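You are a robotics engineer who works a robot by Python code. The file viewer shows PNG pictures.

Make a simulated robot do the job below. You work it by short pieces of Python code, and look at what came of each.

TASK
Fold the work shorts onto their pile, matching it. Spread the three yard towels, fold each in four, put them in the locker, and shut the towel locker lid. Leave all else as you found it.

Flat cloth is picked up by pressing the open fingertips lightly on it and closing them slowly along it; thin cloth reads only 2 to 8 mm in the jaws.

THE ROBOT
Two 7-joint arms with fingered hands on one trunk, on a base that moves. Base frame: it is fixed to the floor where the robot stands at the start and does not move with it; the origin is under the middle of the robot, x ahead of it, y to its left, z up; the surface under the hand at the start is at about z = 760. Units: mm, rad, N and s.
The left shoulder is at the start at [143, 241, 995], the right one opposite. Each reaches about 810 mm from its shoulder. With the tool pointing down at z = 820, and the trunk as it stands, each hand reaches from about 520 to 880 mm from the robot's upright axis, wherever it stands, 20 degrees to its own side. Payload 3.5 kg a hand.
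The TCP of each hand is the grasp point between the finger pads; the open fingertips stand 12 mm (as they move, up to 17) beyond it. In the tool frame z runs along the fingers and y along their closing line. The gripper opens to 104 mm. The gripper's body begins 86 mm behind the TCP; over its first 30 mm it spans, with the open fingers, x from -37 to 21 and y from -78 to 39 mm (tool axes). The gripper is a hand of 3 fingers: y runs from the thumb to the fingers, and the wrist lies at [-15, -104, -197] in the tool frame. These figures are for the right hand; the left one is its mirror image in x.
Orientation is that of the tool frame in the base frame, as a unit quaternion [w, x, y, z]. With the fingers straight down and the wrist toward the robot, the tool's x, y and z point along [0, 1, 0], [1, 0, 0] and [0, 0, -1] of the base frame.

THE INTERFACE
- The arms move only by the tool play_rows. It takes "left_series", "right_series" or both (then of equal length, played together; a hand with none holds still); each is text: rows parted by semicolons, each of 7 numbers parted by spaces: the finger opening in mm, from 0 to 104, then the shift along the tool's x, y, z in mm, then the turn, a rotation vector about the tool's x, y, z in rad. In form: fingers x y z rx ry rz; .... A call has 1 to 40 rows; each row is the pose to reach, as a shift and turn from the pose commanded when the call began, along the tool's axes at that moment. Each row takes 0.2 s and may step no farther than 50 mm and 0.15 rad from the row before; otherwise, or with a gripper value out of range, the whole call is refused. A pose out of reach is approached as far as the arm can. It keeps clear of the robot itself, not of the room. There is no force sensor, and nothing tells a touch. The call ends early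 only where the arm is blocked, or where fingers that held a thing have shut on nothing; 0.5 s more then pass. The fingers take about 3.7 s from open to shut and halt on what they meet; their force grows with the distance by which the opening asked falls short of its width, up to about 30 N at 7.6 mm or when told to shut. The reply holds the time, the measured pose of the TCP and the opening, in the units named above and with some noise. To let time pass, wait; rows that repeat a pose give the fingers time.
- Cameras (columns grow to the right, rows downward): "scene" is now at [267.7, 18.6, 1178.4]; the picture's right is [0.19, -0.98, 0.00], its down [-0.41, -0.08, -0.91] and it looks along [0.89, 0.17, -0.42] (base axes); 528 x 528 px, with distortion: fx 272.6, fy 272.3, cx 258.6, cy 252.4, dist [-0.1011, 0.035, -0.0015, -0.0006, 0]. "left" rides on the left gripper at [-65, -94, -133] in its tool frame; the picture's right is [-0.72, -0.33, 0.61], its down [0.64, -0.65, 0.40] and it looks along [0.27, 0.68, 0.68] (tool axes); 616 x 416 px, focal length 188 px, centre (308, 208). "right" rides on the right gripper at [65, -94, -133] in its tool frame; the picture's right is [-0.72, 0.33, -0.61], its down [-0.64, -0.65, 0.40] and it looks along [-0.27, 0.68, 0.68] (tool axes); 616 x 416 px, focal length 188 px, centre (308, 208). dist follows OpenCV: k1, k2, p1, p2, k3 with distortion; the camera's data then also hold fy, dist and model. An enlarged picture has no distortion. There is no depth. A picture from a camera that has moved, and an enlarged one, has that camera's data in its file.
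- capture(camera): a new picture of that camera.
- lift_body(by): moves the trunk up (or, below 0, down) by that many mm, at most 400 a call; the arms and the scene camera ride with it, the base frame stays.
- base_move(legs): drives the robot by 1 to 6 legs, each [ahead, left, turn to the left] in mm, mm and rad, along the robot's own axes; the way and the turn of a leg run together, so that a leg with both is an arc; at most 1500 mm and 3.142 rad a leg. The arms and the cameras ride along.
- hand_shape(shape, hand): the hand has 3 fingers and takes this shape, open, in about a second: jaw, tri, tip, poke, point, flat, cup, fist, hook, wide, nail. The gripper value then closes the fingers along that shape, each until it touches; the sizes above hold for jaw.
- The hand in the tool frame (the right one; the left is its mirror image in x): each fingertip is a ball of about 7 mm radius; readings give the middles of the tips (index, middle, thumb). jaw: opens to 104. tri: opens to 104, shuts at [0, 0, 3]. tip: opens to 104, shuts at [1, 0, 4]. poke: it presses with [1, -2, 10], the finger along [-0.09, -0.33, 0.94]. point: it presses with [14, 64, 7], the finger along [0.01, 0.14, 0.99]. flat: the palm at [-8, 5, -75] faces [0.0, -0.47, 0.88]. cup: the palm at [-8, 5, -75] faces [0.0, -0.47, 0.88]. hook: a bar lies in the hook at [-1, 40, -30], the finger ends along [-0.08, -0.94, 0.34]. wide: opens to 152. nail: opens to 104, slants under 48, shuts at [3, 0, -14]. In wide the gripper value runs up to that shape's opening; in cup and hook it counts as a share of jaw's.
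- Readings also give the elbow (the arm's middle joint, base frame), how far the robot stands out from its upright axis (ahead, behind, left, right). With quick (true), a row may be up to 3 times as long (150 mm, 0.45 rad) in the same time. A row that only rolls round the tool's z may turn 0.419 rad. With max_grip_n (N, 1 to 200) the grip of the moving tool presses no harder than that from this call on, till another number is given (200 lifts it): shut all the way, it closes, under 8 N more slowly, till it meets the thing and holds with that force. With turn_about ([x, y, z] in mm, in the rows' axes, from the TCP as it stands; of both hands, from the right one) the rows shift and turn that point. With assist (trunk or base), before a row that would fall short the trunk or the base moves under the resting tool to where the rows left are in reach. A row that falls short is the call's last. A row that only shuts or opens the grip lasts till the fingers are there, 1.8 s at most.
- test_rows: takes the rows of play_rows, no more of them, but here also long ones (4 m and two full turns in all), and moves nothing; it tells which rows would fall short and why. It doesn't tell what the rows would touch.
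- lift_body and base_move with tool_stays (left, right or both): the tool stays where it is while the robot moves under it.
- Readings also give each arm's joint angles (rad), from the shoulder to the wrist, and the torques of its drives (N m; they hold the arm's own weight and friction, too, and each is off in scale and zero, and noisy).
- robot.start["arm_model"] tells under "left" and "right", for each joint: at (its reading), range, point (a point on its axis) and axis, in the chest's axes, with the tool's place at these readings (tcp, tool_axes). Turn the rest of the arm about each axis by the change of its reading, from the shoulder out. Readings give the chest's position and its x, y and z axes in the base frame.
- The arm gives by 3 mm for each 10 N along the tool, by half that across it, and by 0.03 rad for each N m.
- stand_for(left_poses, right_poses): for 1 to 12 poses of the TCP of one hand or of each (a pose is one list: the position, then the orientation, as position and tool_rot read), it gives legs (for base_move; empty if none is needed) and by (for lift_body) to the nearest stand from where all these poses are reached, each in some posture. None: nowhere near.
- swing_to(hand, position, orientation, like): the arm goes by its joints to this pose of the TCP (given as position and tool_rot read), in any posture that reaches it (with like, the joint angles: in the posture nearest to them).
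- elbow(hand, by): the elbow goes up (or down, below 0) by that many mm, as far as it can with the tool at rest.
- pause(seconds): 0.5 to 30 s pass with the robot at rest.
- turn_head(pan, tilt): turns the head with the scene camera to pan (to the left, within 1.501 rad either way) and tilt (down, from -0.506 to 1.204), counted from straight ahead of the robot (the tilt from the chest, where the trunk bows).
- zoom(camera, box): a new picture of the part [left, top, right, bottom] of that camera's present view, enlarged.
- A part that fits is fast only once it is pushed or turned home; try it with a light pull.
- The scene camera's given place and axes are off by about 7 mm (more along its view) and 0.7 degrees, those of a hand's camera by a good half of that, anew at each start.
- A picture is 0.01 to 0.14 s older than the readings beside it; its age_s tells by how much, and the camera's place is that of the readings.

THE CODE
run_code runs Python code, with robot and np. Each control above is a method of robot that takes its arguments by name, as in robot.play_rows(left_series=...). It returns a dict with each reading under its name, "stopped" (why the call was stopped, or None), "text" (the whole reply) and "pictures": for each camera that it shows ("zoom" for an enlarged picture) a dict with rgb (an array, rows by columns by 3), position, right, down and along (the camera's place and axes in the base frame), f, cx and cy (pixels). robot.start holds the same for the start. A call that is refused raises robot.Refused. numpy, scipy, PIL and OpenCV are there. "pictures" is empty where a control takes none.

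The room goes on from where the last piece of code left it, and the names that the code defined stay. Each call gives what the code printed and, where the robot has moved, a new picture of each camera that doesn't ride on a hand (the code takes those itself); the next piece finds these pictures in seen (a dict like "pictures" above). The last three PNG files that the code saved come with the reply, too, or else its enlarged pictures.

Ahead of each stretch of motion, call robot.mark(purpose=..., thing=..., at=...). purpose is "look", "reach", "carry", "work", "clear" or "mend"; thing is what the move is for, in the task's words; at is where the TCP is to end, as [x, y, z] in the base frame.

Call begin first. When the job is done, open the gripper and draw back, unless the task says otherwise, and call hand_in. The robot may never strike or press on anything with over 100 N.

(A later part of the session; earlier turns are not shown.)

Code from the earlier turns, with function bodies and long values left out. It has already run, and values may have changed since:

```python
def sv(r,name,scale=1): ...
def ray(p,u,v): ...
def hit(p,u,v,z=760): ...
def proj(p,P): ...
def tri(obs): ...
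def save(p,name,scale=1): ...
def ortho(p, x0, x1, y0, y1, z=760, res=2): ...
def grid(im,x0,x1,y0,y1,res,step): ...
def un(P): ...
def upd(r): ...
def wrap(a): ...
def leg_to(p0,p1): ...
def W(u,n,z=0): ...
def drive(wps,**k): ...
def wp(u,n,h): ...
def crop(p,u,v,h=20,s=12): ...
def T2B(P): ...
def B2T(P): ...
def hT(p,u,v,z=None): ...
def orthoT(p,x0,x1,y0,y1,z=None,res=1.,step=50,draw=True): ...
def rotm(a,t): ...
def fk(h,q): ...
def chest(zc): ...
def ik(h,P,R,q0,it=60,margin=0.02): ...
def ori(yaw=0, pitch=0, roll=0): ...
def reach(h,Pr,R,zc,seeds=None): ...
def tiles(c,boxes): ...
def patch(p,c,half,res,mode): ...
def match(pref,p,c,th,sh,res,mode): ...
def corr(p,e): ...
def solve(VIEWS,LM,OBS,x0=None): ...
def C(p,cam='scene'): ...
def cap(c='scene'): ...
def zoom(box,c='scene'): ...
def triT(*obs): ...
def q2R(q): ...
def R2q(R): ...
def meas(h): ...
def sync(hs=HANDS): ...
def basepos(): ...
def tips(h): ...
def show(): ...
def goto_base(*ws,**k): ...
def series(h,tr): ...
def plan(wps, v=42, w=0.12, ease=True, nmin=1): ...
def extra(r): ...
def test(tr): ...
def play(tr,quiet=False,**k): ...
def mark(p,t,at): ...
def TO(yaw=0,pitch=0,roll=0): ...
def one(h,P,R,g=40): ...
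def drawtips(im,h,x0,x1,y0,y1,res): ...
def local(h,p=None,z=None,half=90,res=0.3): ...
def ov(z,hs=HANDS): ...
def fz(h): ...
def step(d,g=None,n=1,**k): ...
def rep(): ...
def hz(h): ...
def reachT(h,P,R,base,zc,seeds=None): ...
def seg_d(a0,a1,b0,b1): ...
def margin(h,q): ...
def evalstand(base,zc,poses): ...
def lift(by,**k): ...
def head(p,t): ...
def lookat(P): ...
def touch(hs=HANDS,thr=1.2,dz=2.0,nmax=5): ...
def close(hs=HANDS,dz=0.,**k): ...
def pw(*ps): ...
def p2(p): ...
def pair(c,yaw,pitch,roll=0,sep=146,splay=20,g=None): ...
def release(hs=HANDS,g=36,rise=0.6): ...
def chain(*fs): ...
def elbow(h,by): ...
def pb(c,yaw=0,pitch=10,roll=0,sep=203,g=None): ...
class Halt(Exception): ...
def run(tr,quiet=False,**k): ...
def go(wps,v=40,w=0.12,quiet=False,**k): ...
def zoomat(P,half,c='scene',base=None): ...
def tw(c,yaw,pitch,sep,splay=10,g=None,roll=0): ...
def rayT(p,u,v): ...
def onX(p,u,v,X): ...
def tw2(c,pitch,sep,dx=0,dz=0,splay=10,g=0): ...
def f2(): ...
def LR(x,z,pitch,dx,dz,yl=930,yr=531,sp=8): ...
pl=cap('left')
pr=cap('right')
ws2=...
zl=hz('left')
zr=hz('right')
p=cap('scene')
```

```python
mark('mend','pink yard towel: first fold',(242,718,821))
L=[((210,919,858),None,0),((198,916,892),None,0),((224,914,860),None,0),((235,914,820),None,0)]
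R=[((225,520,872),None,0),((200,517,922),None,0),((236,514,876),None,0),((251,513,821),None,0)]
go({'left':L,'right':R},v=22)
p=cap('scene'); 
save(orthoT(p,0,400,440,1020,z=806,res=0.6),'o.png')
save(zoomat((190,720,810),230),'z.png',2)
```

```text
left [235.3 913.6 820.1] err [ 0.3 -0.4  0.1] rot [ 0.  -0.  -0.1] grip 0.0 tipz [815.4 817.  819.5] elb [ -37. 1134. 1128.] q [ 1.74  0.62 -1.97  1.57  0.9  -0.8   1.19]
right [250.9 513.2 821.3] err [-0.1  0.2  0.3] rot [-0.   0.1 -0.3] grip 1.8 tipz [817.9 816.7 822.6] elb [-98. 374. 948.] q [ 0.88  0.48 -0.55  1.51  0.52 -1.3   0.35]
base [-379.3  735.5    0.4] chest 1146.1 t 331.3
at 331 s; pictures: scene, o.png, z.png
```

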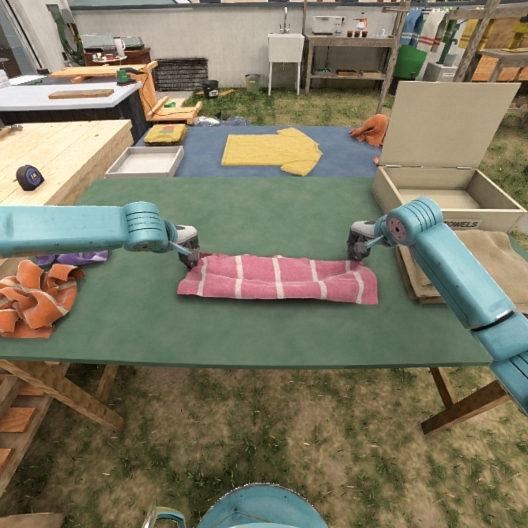

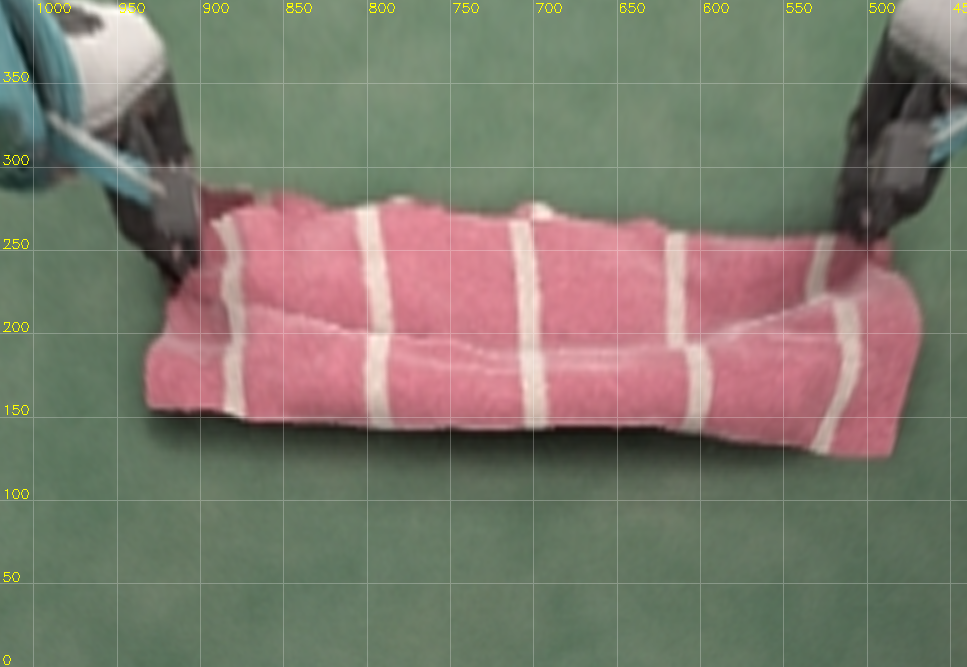

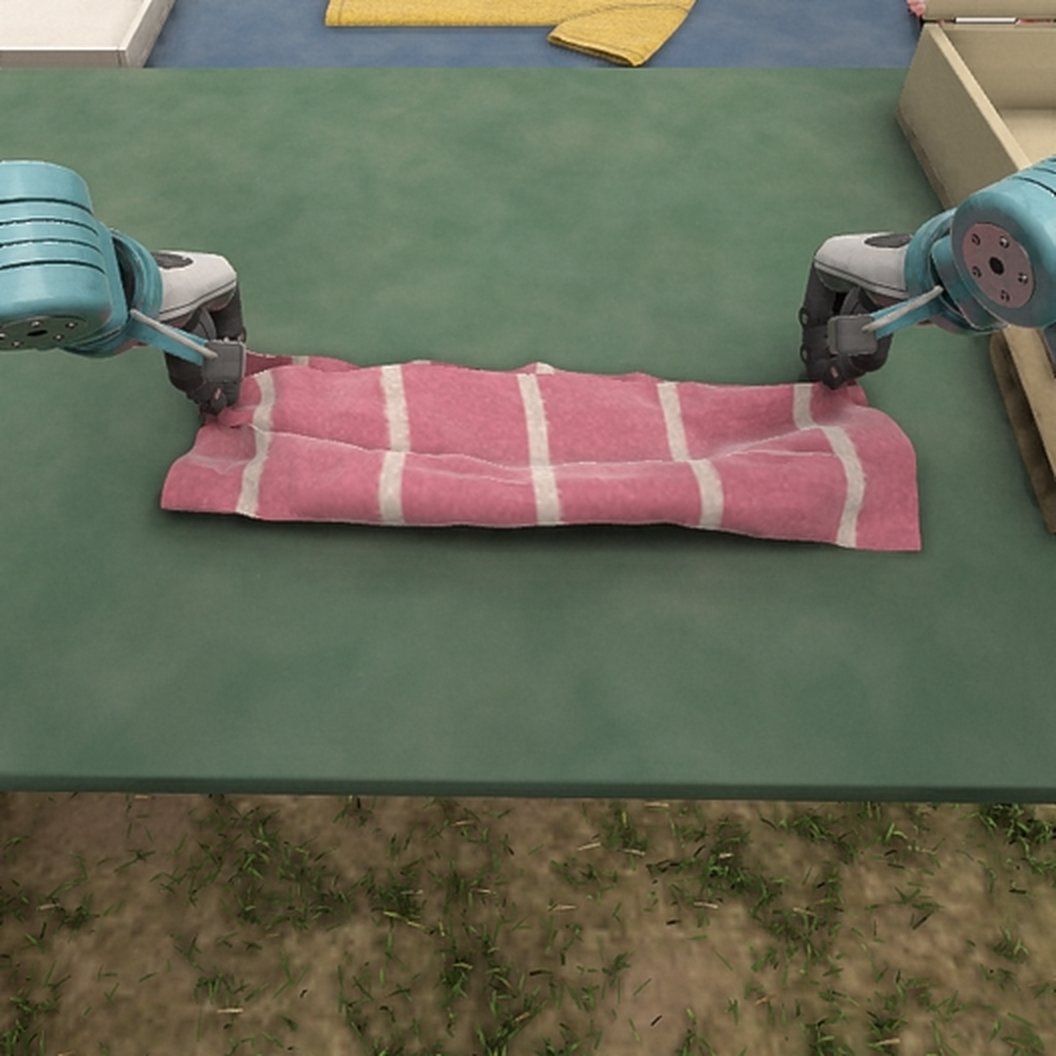

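```python
def e2(xl,xr,y,z,yaw,roll): return {'left':((xl,y,z),TO(-yaw,0,roll)),'right':((xr,y,z),TO(yaw,0,roll))}
for name,(a,b,c,d) in {'Lnear':(170,265,145,240),'Lfar':(265,170,240,145)}.items():
  for base in [(-380,735,0),(-330,705,0),(-290,705,0)]:
    for yaw in (60,80):
        poses=[e2(a,b,915,812,yaw,0),e2((a+c)/2,(b+d)/2,705,1000,yaw,10),e2(c,d,500,825,yaw,20)]
        print(name,base,yaw,evalstand(base,1145,poses))
```

```text
Lnear (-380, 735, 0) 60 ['Xr', '0.57,e1.5/0.75,e1.2 d217', 'Xl']
Lnear (-380, 735, 0) 80 ['Xr', '0.54,e1.3/0.65,e0.9 d231', 'Xl']
Lnear (-330, 705, 0) 60 ['Xr', '0.51,e1.8/0.79,e1.5 d217', 'Xl']
Lnear (-330, 705, 0) 80 ['Xr', '0.52,e1.7/0.72,e1.3 d231', 'Xl']
Lnear (-290, 705, 0) 60 ['0.50,e2.0/0.05,e0.7 d217', '0.47,e2.0/0.82,e1.7 d217', 'Xl']
Lnear (-290, 705, 0) 80 ['Xr', '0.50,e1.8/0.77,e1.5 d231', 'Xl']
Lfar (-380, 735, 0) 60 ['0.92,e1.0/0.21,e0.9 d216', '0.41,e0.9/0.76,e1.8 d217', 'Xl']
Lfar (-380, 735, 0) 80 ['0.64,e0.7/0.11,e0.6 d222', '0.25,e0.5/0.75,e1.6 d231', 'Xl']
Lfar (-330, 705, 0) 60 ['0.98,e1.4/0.19,e1.1 d217', '0.59,e1.3/0.57,e1.9 d217', 'Xl']
Lfar (-330, 705, 0) 80 ['0.76,e1.1/0.14,e0.9 d229', '0.54,e1.1/0.71,e1.8 d231', 'Xl']
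Lfar (-290, 705, 0) 60 ['0.93,e1.6/0.23,e1.3 d217', '0.56,e1.6/0.40,e2.1 d217', 'Xl']
Lfar (-290, 705, 0) 80 ['0.81,e1.4/0.22,e1.1 d231', '0.53,e1.4/0.54,e2.0 d231', 'Xl']
at 331 s; pictures: none, as the robot has not moved
```

```python
for name,(a,b,c,d) in {'Lnear':(170,265,145,240),'Lfar':(265,170,240,145)}.items():
  for bx in (-360,-320):
    for yaw in (60,75):
        print(name,bx,yaw,'start',[evalstand((bx,915-cr,0),1145,[e2(a,b,915,812,yaw,0)])[0] for cr in (80,120,160)],'end',[evalstand((bx,500+cr,0),1145,[e2(c,d,500,825,yaw,15)])[0] for cr in (80,120,160)])
```

```text
Lnear -360 60 start ['0.80,e1.7/0.36,e0.8 d217', '0.78,e1.7/0.18,e0.6 d217', 'Xr'] end ['0.46,e1.4/0.94,e1.3 d217', '0.32,e1.3/1.02,e1.3 d218', '0.18,e1.1/1.07,e1.3 d217']
Lnear -360 75 start ['0.93,e1.6/0.22,e0.5 d230', 'Xr', 'Xr'] end ['0.45,e1.3/0.87,e1.2 d230', '0.31,e1.2/0.93,e1.1 d230', '0.15,e1.0/0.87,e1.1 d226']
Lnear -320 60 start ['0.62,e1.9/0.48,e1.1 d217', '0.60,e1.9/0.35,e1.0 d217', '0.60,e1.9/0.18,e0.8 d217'] end ['0.49,e1.6/0.96,e1.6 d217', '0.36,e1.5/0.96,e1.5 d217', '0.22,e1.3/0.99,e1.5 d218']
Lnear -320 75 start ['0.74,e1.8/0.43,e0.9 d230', '0.72,e1.8/0.28,e0.8 d230', '0.72,e1.8/0.06,e0.4 d230'] end ['0.49,e1.5/0.98,e1.4 d230', '0.36,e1.4/1.00,e1.4 d230', '0.22,e1.2/0.95,e1.4 d230']
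Lfar -360 60 start ['0.81,e1.2/0.59,e1.4 d217', '0.89,e1.2/0.46,e1.3 d217', '0.96,e1.2/0.33,e1.2 d217'] end ['0.27,e0.8/0.70,e1.8 d217', '0.07,e0.5/0.70,e1.8 d217', 'Xl']
Lfar -360 75 start ['0.72,e1.0/0.56,e1.3 d230', '0.80,e1.0/0.43,e1.2 d230', '0.83,e1.0/0.29,e1.0 d229'] end ['0.18,e0.6/0.82,e1.7 d230', 'Xl', 'Xl']
Lfar -320 60 start ['0.91,e1.4/0.64,e1.6 d217', '1.00,e1.4/0.51,e1.5 d217', '1.01,e1.5/0.38,e1.4 d217'] end ['0.38,e1.1/0.53,e2.0 d217', '0.23,e1.0/0.53,e2.0 d217', '0.04,e0.7/0.55,e2.0 d217']
Lfar -320 75 start ['0.86,e1.3/0.62,e1.5 d229', '0.91,e1.3/0.50,e1.4 d230', '0.88,e1.3/0.37,e1.3 d230'] end ['0.34,e1.0/0.64,e1.9 d230', '0.17,e0.8/0.65,e1.9 d230', 'Xl']
at 331 s; pictures: none, as the robot has not moved
```

```python
mark('clear','pink yard towel',(240,715,870))
d=np.array([-379.3+310,735.5-780,0])
def f2():
    return plan({'left':[((238,914,850),None,36),((190,912,885),TO(-35),32),(np.array([168,925,880])+d,TO(-72),26)],
                 'right':[((253,513,852),None,36),((245,600,900),TO(35),32),(np.array([262,880,880])+d,TO(72),26)]},v=45,w=0.14)
tr=chain(lambda:release(g=36,rise=0.9),f2); r=test(tr)
```

```text
every row is in reach
left fingertips at the last pose, as now bent (base frame): [[1596.0, 263.0, 876.0], [1597.0, 247.0, 877.0], [1604.0, 256.0, 879.0]]
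right fingertips at the last pose, as now bent (base frame): [[1528.0, 190.0, 877.0], [1519.0, 175.0, 876.0], [1520.0, 186.0, 881.0]]
at 331 s; pictures: scene
```

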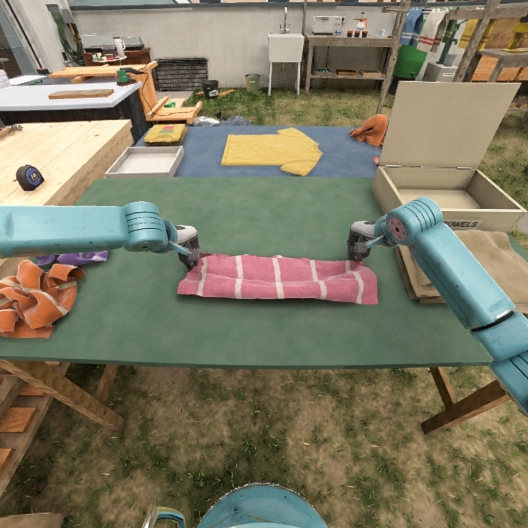

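```python
run(tr,quiet=True)
mark('reach','pink yard towel',(215,905,880))
goto_base((-310,780,0)); show()
p=cap('scene'); 
save(orthoT(p,0,400,440,1020,z=808,res=0.6),'o.png')
a=local('left',z=808); b=local('right',z=808); save(np.hstack([a,b]),'loc.png')
save(zoomat((210,850,810),110),'z.png',2)
```

```text
[[69.49 44.28 -0.01]]
[1689.0, 667.2, -2.012] want [1685.246  667.288   -2.012]
left [167.9 921.2 879.6] err [0. 0. 0.] rot [0. 0. 0.] grip 26.7 tipz [875.1 875.7 876.6] elb [ -14. 1237. 1157.] q [ 1.87  0.88 -1.94  1.91  1.78 -0.66 -0.38]
right [262.  875.3 880. ] err [0. 0. 0.] rot [0. 0. 0.] grip 27.6 tipz [877.1 875.8 877.2] elb [  47.  581. 1021.] q [ 1.28 -0.06 -0.92  1.06  1.05 -1.25 -0.41]
base [-311.5  783.4    0. ] chest 1145.8 t 338.7
at 339 s; pictures: scene, o.png, loc.png, z.png
```

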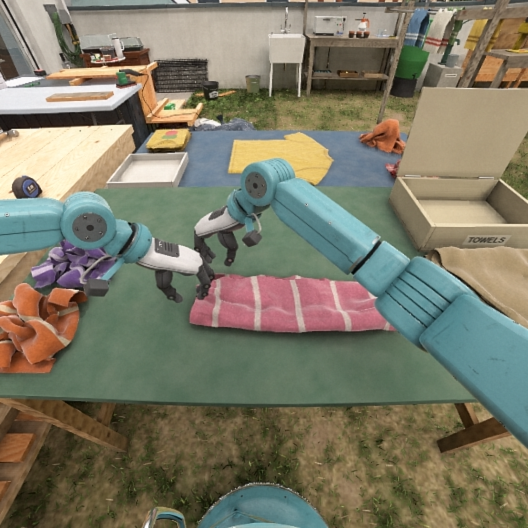

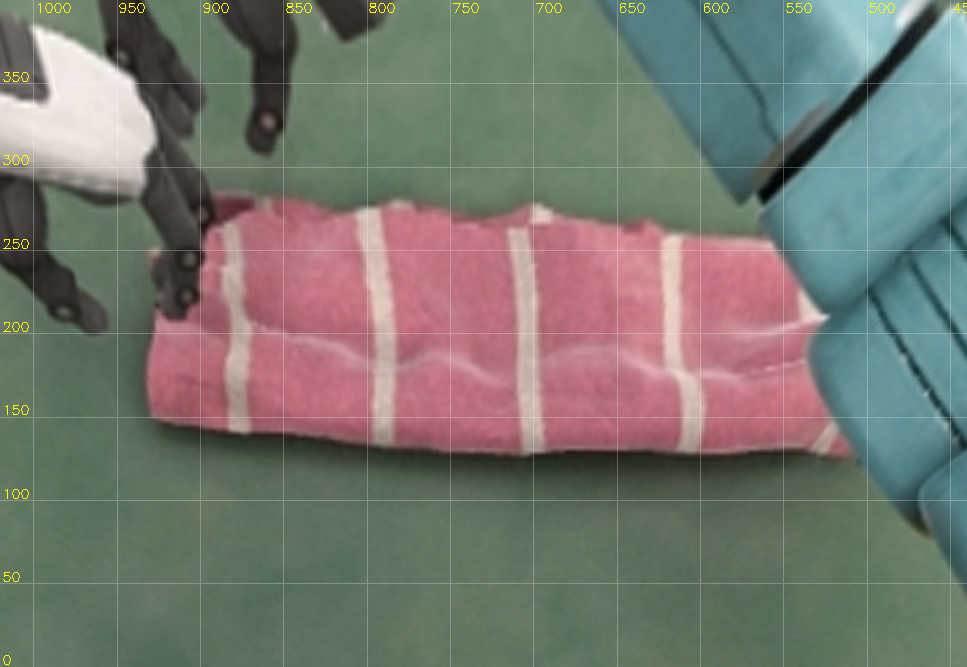

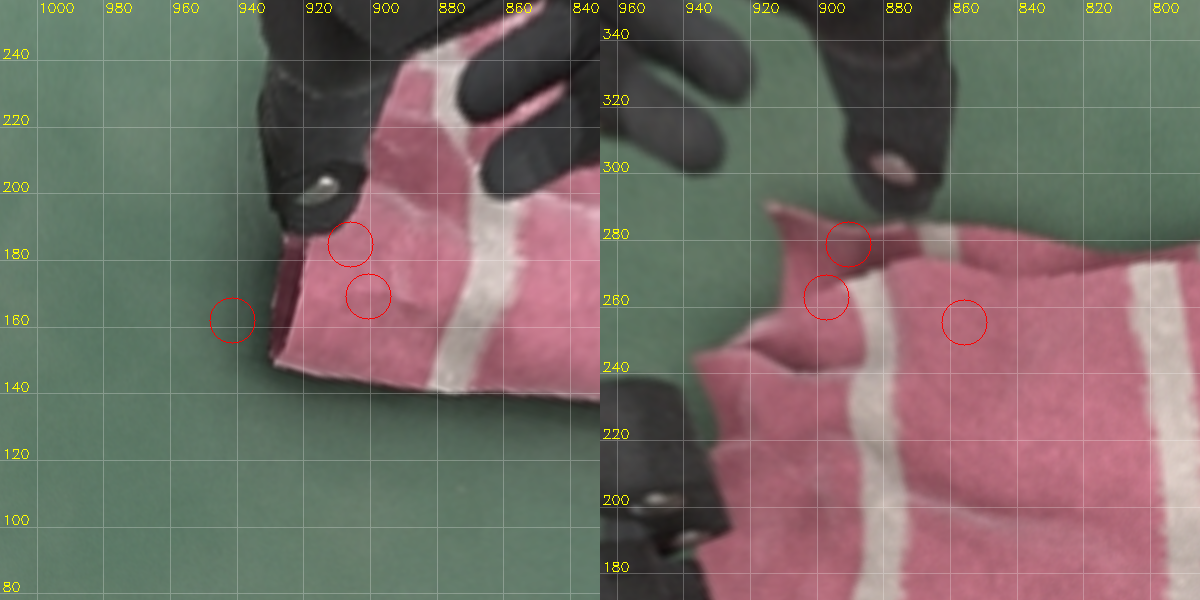

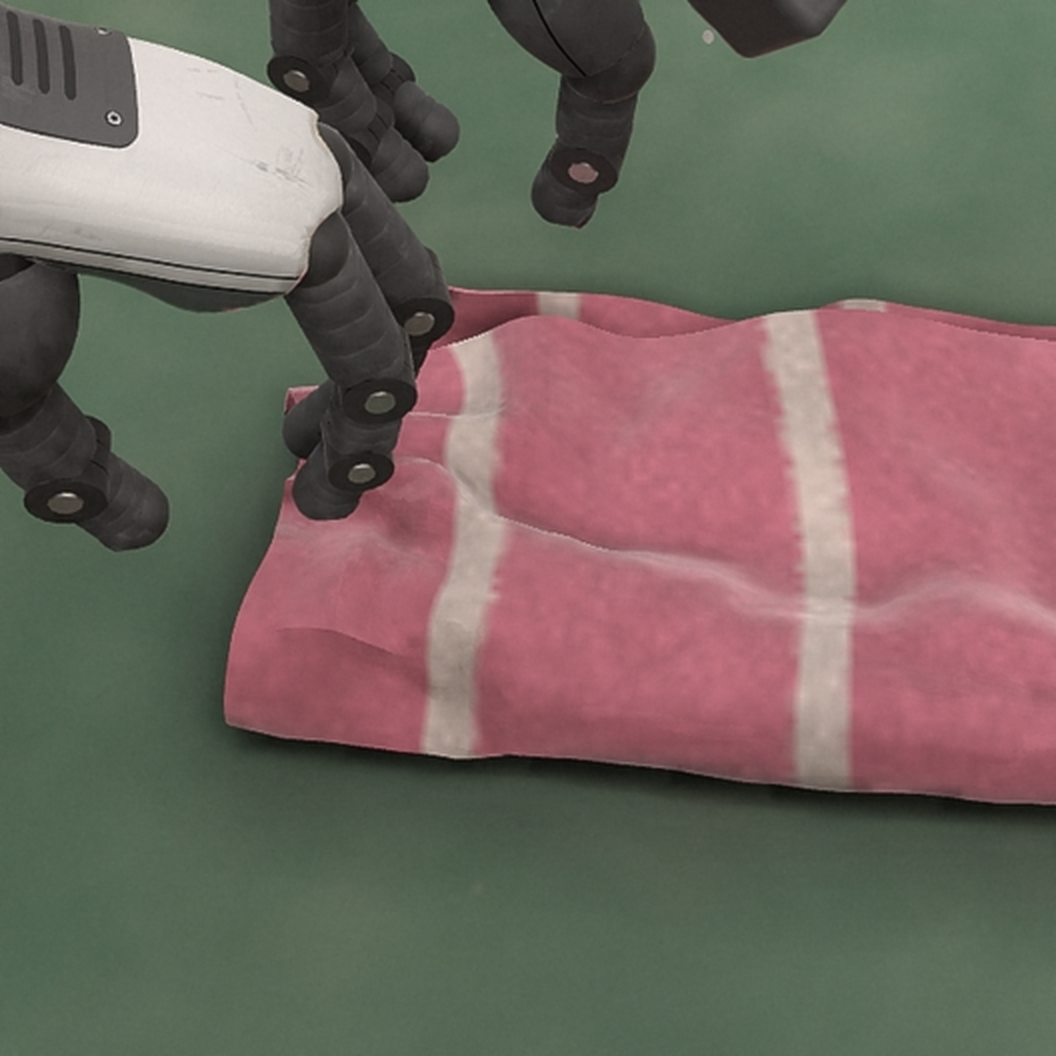

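```python
a=zoomat((255,905,812),45,'right'); b=zoomat((235,915,812),55,'left')
save(a,'za.png',1.5); save(b,'zb.png',1.5)
```

```text
at 339 s; pictures: za.png, zb.png
```

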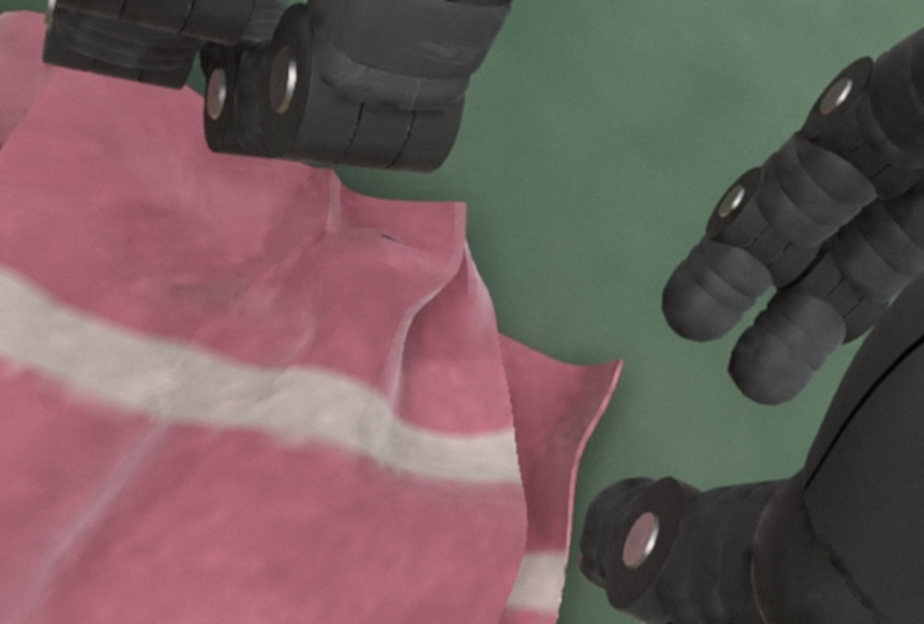

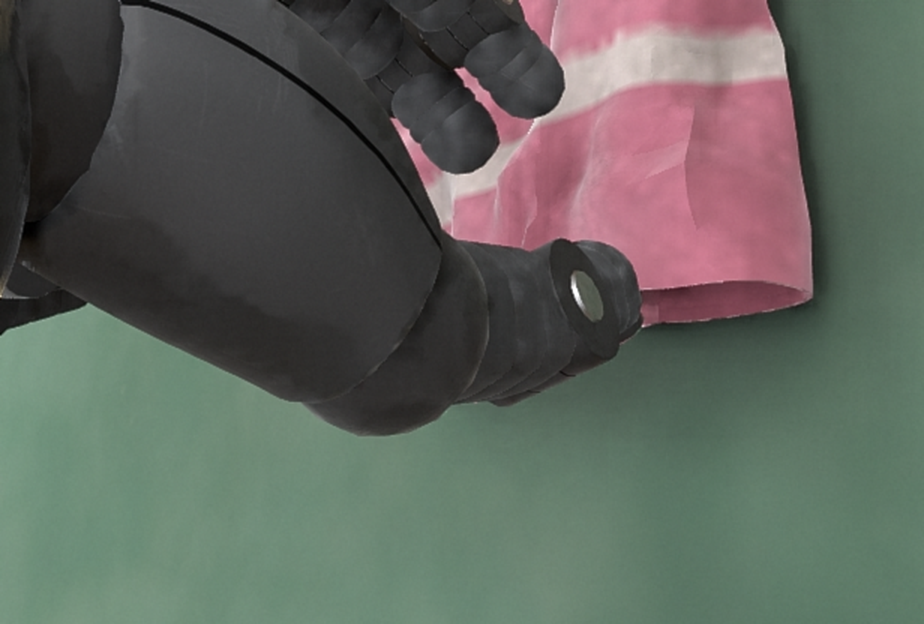

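```python
mark('reach','pink yard towel',(170,916,810))
go({'left':[((170,917,840),TO(-78,0,-4),26),((170,916.5,809.5),TO(-78,0,-4),26)],'right':[((256,880,850),TO(80),22),((252,882,836),TO(82),20)]},v=25,quiet=True); rep()
close(('left',),quiet=True); rep()
a=local('right',z=810); save(a,'loc.png')
save(zoomat((255,915,812),45,'right'),'za.png',1.5)
```

```text
l cmd 809.5 z 813.4 err [1.2 0.3 3.9] g 27.6 tq [8.3 0.1 0.3] | r cmd 836.0 z 836.0 err [0.8 0.6 0. ] g 19.8 tq [12.9  4.2  0.4]
l cmd 809.5 z 811.9 err [ 1.  -0.2  2.4] g 3.9 tq [ 9.   0.  -0.3] | r cmd 836.0 z 836.0 err [0.9 0.4 0. ] g 19.8 tq [13.3  3.9  0.4]
at 342 s; pictures: scene, loc.png, za.png
```

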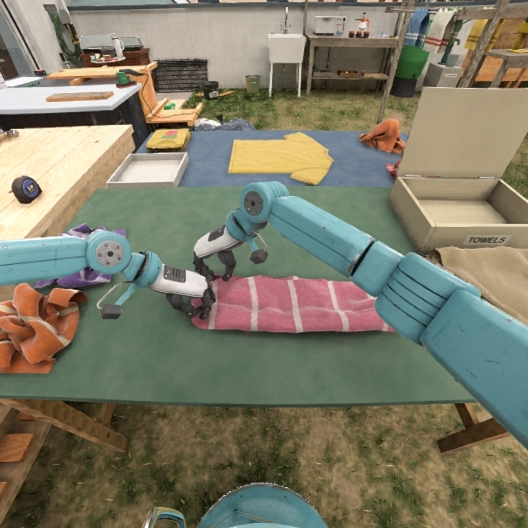

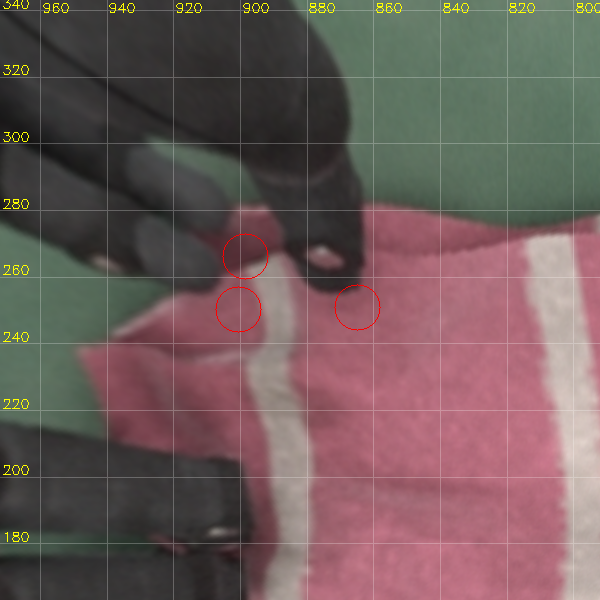

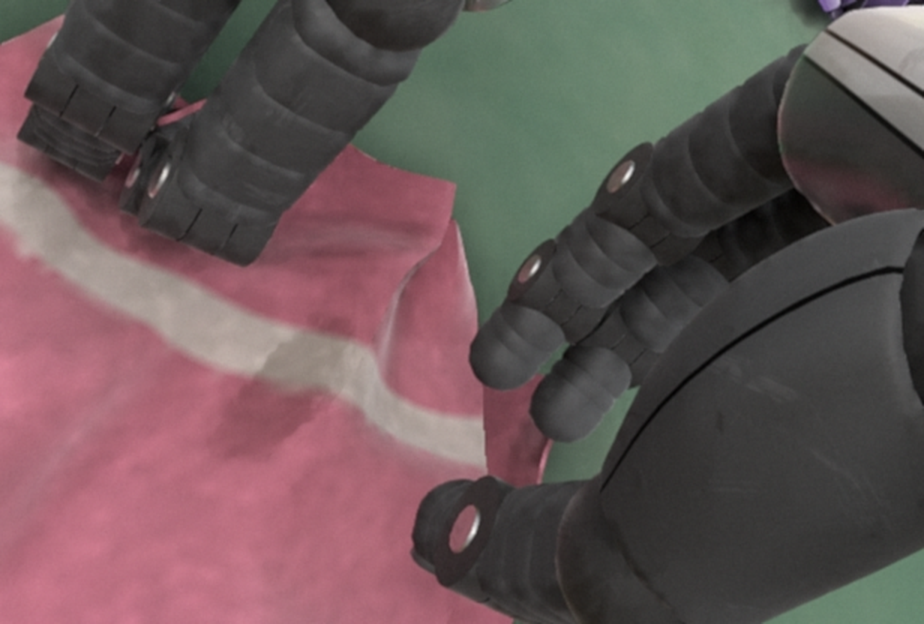

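```python
mark('mend','pink yard towel: smooth the corner',(274,892,815))
Rr=TO(82,8)
go({'right':[((253,890,824),Rr,20),((254,890,814),Rr,20),((265,891,814),Rr,20),((278,892,814.5),Rr,20),((276,900,832),TO(82,4,-3),24),((262,912,838),TO(82,0,-5),28)]},v=14,quiet=True); rep()
a=local('right',z=810); save(a,'loc.png')
save(zoomat((255,915,812),45,'right'),'za.png',1.5)
save(zoomat((230,915,812),60),'z.png',1.5)
```

```text
l cmd 809.5 z 812.4 err [1.  0.2 2.9] g 0.3 tq [ 8.3  0.2 -0. ] | r cmd 838.0 z 838.6 err [0.1 0.3 0.6] g 26.7 tq [13.3  2.5  0.4]
at 344 s; pictures: scene, loc.png, za.png, z.png
```

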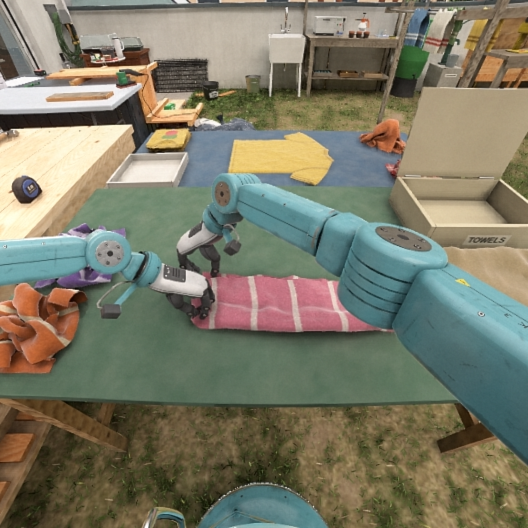

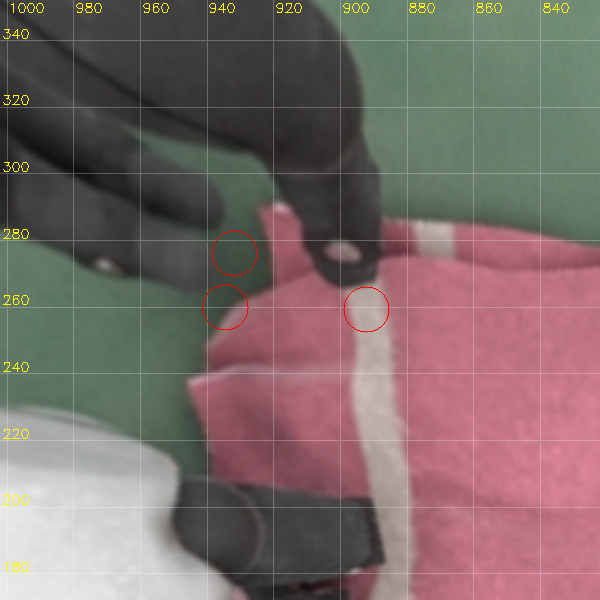

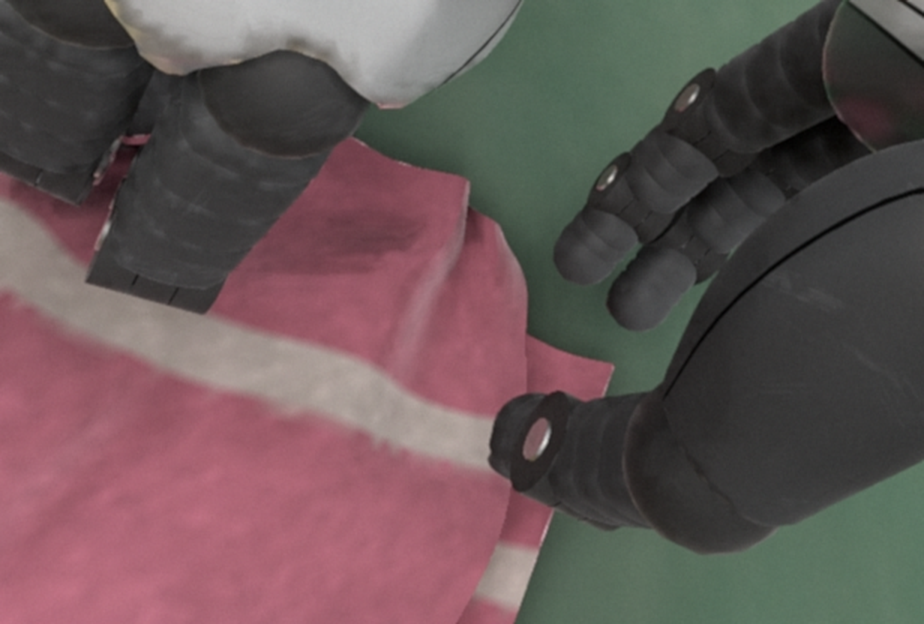

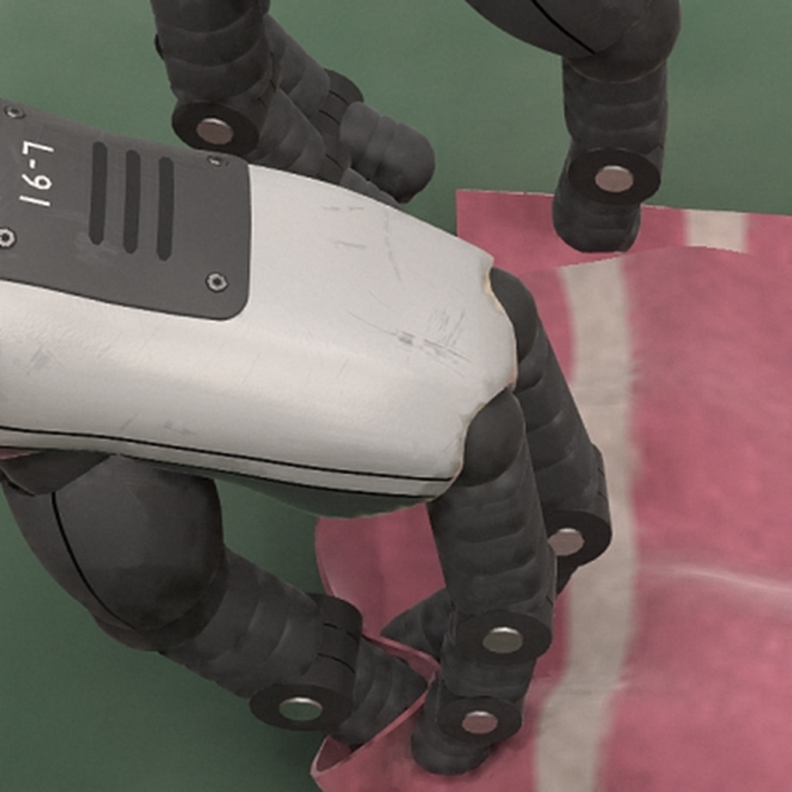

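```python
mark('reach','pink yard towel',(257,917,809.5))
go({'right':[((258,916,828),TO(82,0,-5),42),((257,917,809),TO(82,0,-5),42)]},v=12,quiet=True); rep(); print(tips('right').round(1))
close(('right',),quiet=True); rep(); show()
save(zoomat((255,915,812),45,'right'),'za.png',1.5)
p=cap('scene'); save(orthoT(p,0,400,440,1020,z=808,res=0.6),'o.png')
```

```text
l cmd 809.5 z 812.4 err [0.8 0.1 2.9] g 0.3 tq [ 8.6  0.3 -0.2] | r cmd 809.0 z 813.7 err [0.1 1.9 4.7] g 40.2 tq [ 8.6  1.5 -0.2]
[[255.4 945.9 808.5]
 [271.7 943.5 808.2]
 [253.6 889.5 813. ]]
l cmd 809.5 z 812.5 err [0.8 0.1 3. ] g 0.3 tq [ 8.5  0.2 -0.1] | r cmd 809.0 z 811.7 err [0.7 0.6 2.7] g 0.0 tq [10.   1.6  0. ]
left [170.8 916.6 812.5] err [0.8 0.1 3. ] rot [-0.1 -0.   0.1] grip 0.3 tipz [809.2 810.5 811.5] elb [  -8. 1229. 1108.] q [ 1.64  0.84 -1.89  1.76  1.92 -0.58 -0.74]
right [257.7 917.6 811.7] err [0.7 0.6 2.7] rot [-0.1  0.   0.1] grip 0.0 tipz [807.7 808.6 808.4] elb [  41.  661. 1066.] q [ 1.46 -0.31 -1.4   0.44  1.61 -1.01 -0.82]
base [-311.2  783.7    0. ] chest 1145.5 t 349.4
at 349 s; pictures: scene, za.png, o.png
```

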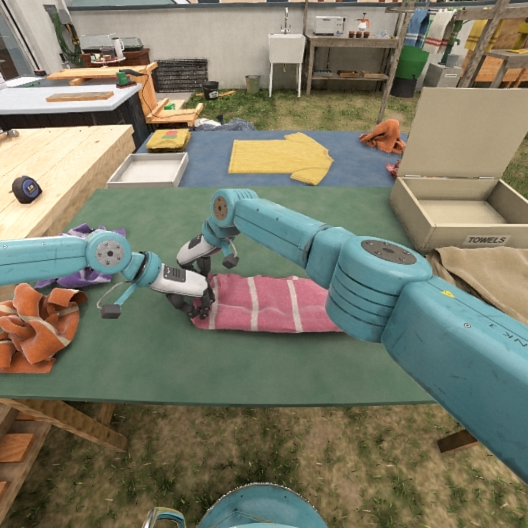

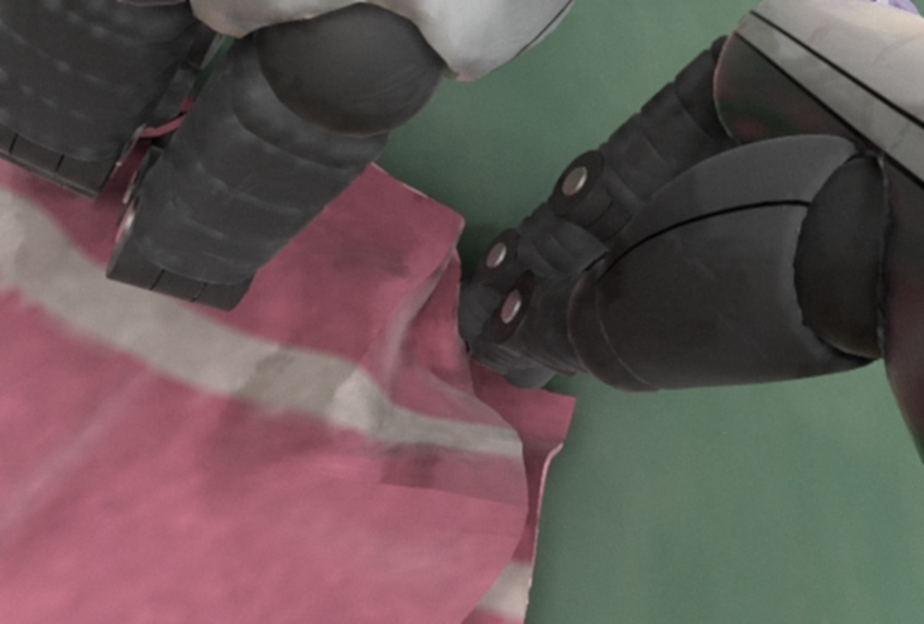

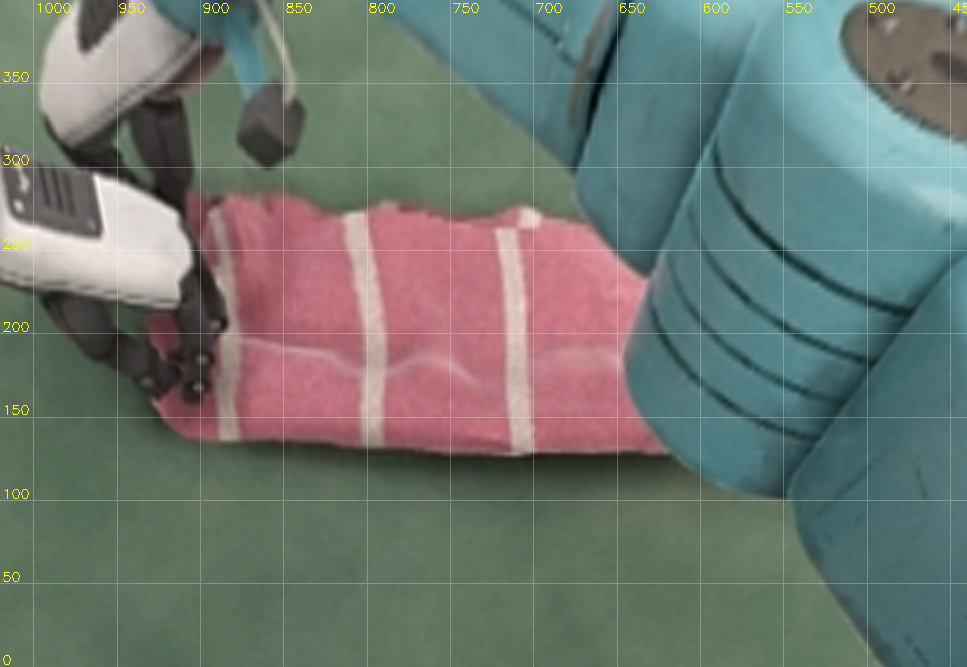

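```python
mark('mend','pink yard towel',(257,908,832))
go({'right':[((258,921,828),TO(82,0,-2),10),((257,910,834),TO(82,0,1),36)]},v=5,quiet=True); rep()
a=local('right',z=810); save(a,'loc.png')
save(zoomat((255,915,812),45,'right'),'za.png',1.5)
```

```text
l cmd 809.5 z 812.4 err [ 0.9 -0.   2.9] g 0.3 tq [ 8.6  0.1 -0.1] | r cmd 834.0 z 833.9 err [ 0.9 -0.1 -0.1] g 31.5 tq [13.7  2.2  0.4]
at 352 s; pictures: scene, loc.png, za.png
```

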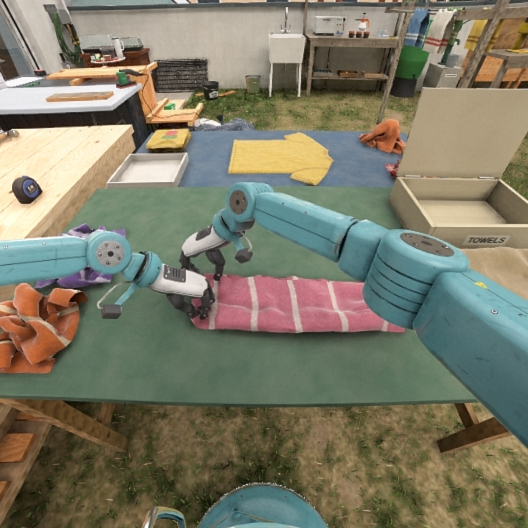

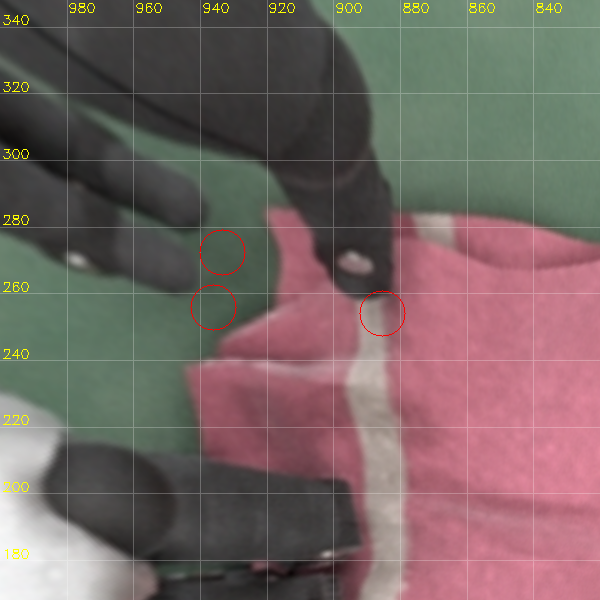

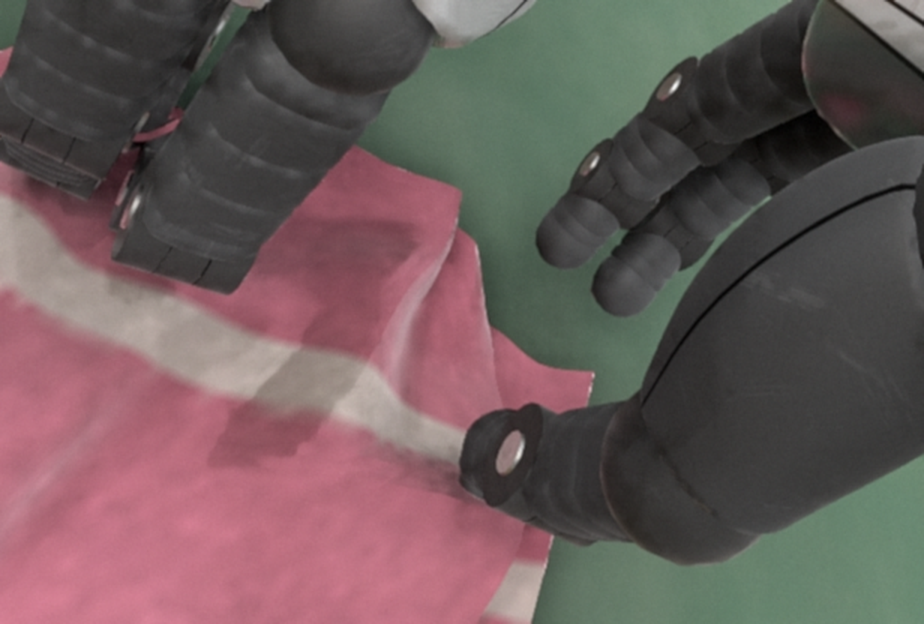

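```python
mark('reach','pink yard towel',(256,904,810))
go({'right':[((256,903,822),TO(82,0,1),36),((256,903,810),TO(82,0,1),36)]},v=12,quiet=True); rep(); print(tips('right').round(1))
close(('right',),quiet=True); rep(); print(tips('right').round(1))
save(zoomat((255,905,812),45,'right'),'za.png',1.5)
```

```text
l cmd 809.5 z 812.5 err [ 0.8 -0.1  3. ] g 0.3 tq [ 8.6  0.3 -0.2] | r cmd 810.0 z 813.6 err [0.3 0.9 3.6] g 33.0 tq [10.6  2.3  0.3]
[[254.2 929.9 810. ]
 [270.8 927.2 809.4]
 [253.  878.6 810.3]]
l cmd 809.5 z 812.4 err [ 0.9 -0.   2.9] g 0.3 tq [ 8.3  0.1 -0.1] | r cmd 810.0 z 810.2 err [0.2 0.6 0.2] g 3.3 tq [13.5  2.4  0.3]
[[249.5 906.7 809.1]
 [267.7 907.9 809. ]
 [258.6 909.3 813.5]]
at 355 s; pictures: scene, za.png
```

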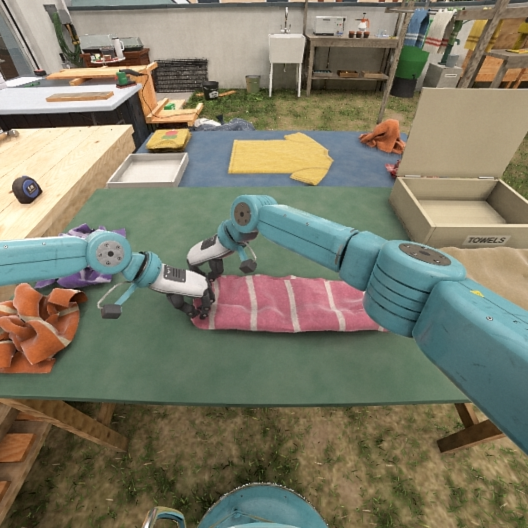

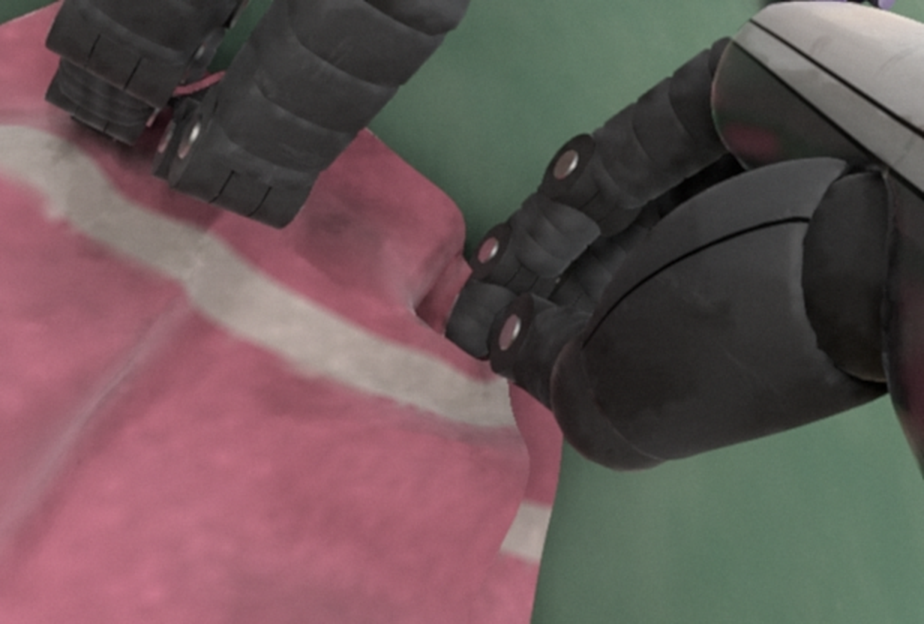

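```python
mark('mend','pink yard towel',(256,900,824))
tr=plan({'right':[((256,900,824),None,0)]},v=14); play(tr,quiet=True); rep()
save(zoomat((255,905,812),45,'right'),'za.png',1.5)
save(local('right',z=808),'loc.png')
```

```text
l cmd 809.5 z 812.4 err [ 0.9 -0.   2.9] g 0.3 tq [ 8.5  0.2 -0.1] | r cmd 824.0 z 824.4 err [ 0.1 -0.2  0.4] g 1.2 tq [13.6  2.1  0.4]
at 356 s; pictures: scene, za.png, loc.png
```

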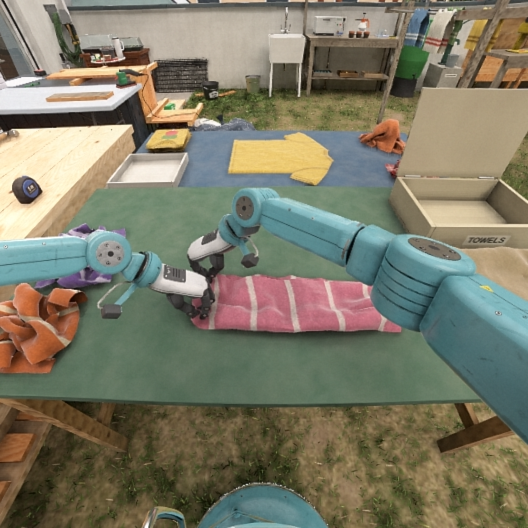

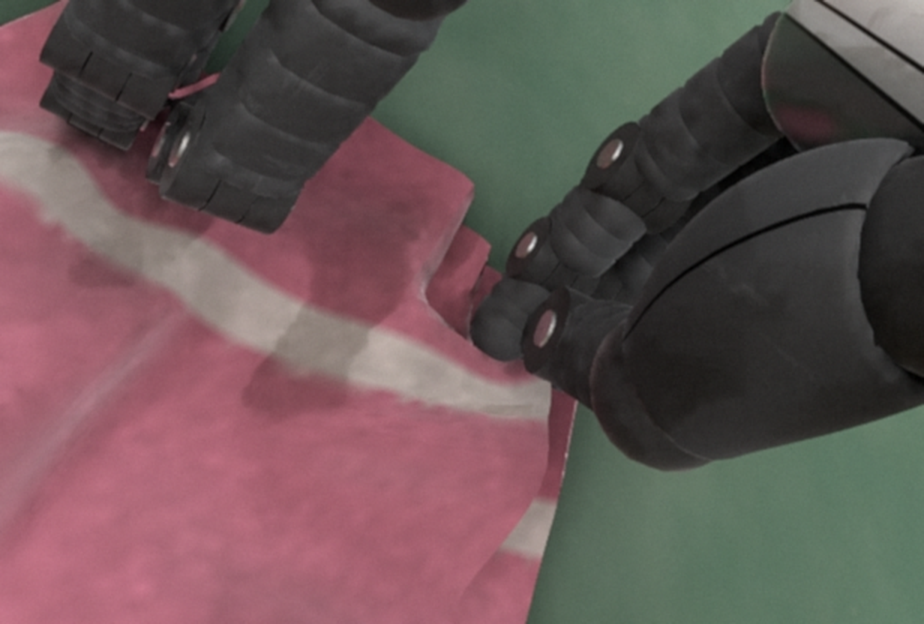

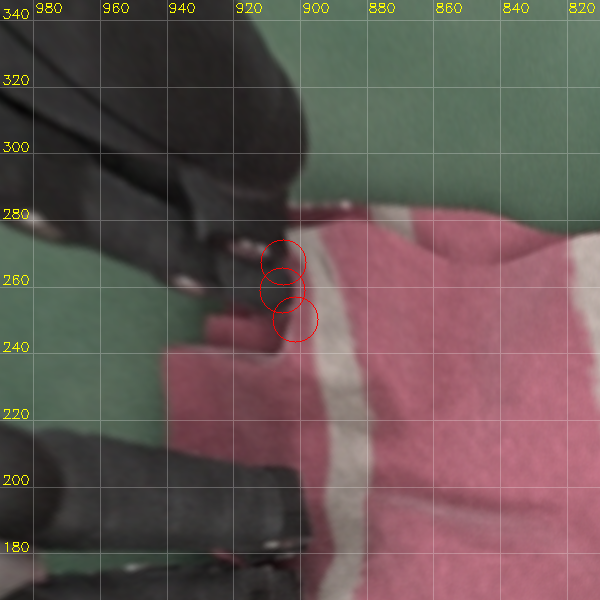

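```python
save(zoomat((250,900,815),40,'scene'),'za.png',1.5)
save(zoomat((250,900,815),45,'left'),'zb.png',1.5)
save(hz('right'),'zc.png',1.5)
```

```text
at 356 s; pictures: za.png, zb.png, zc.png
```

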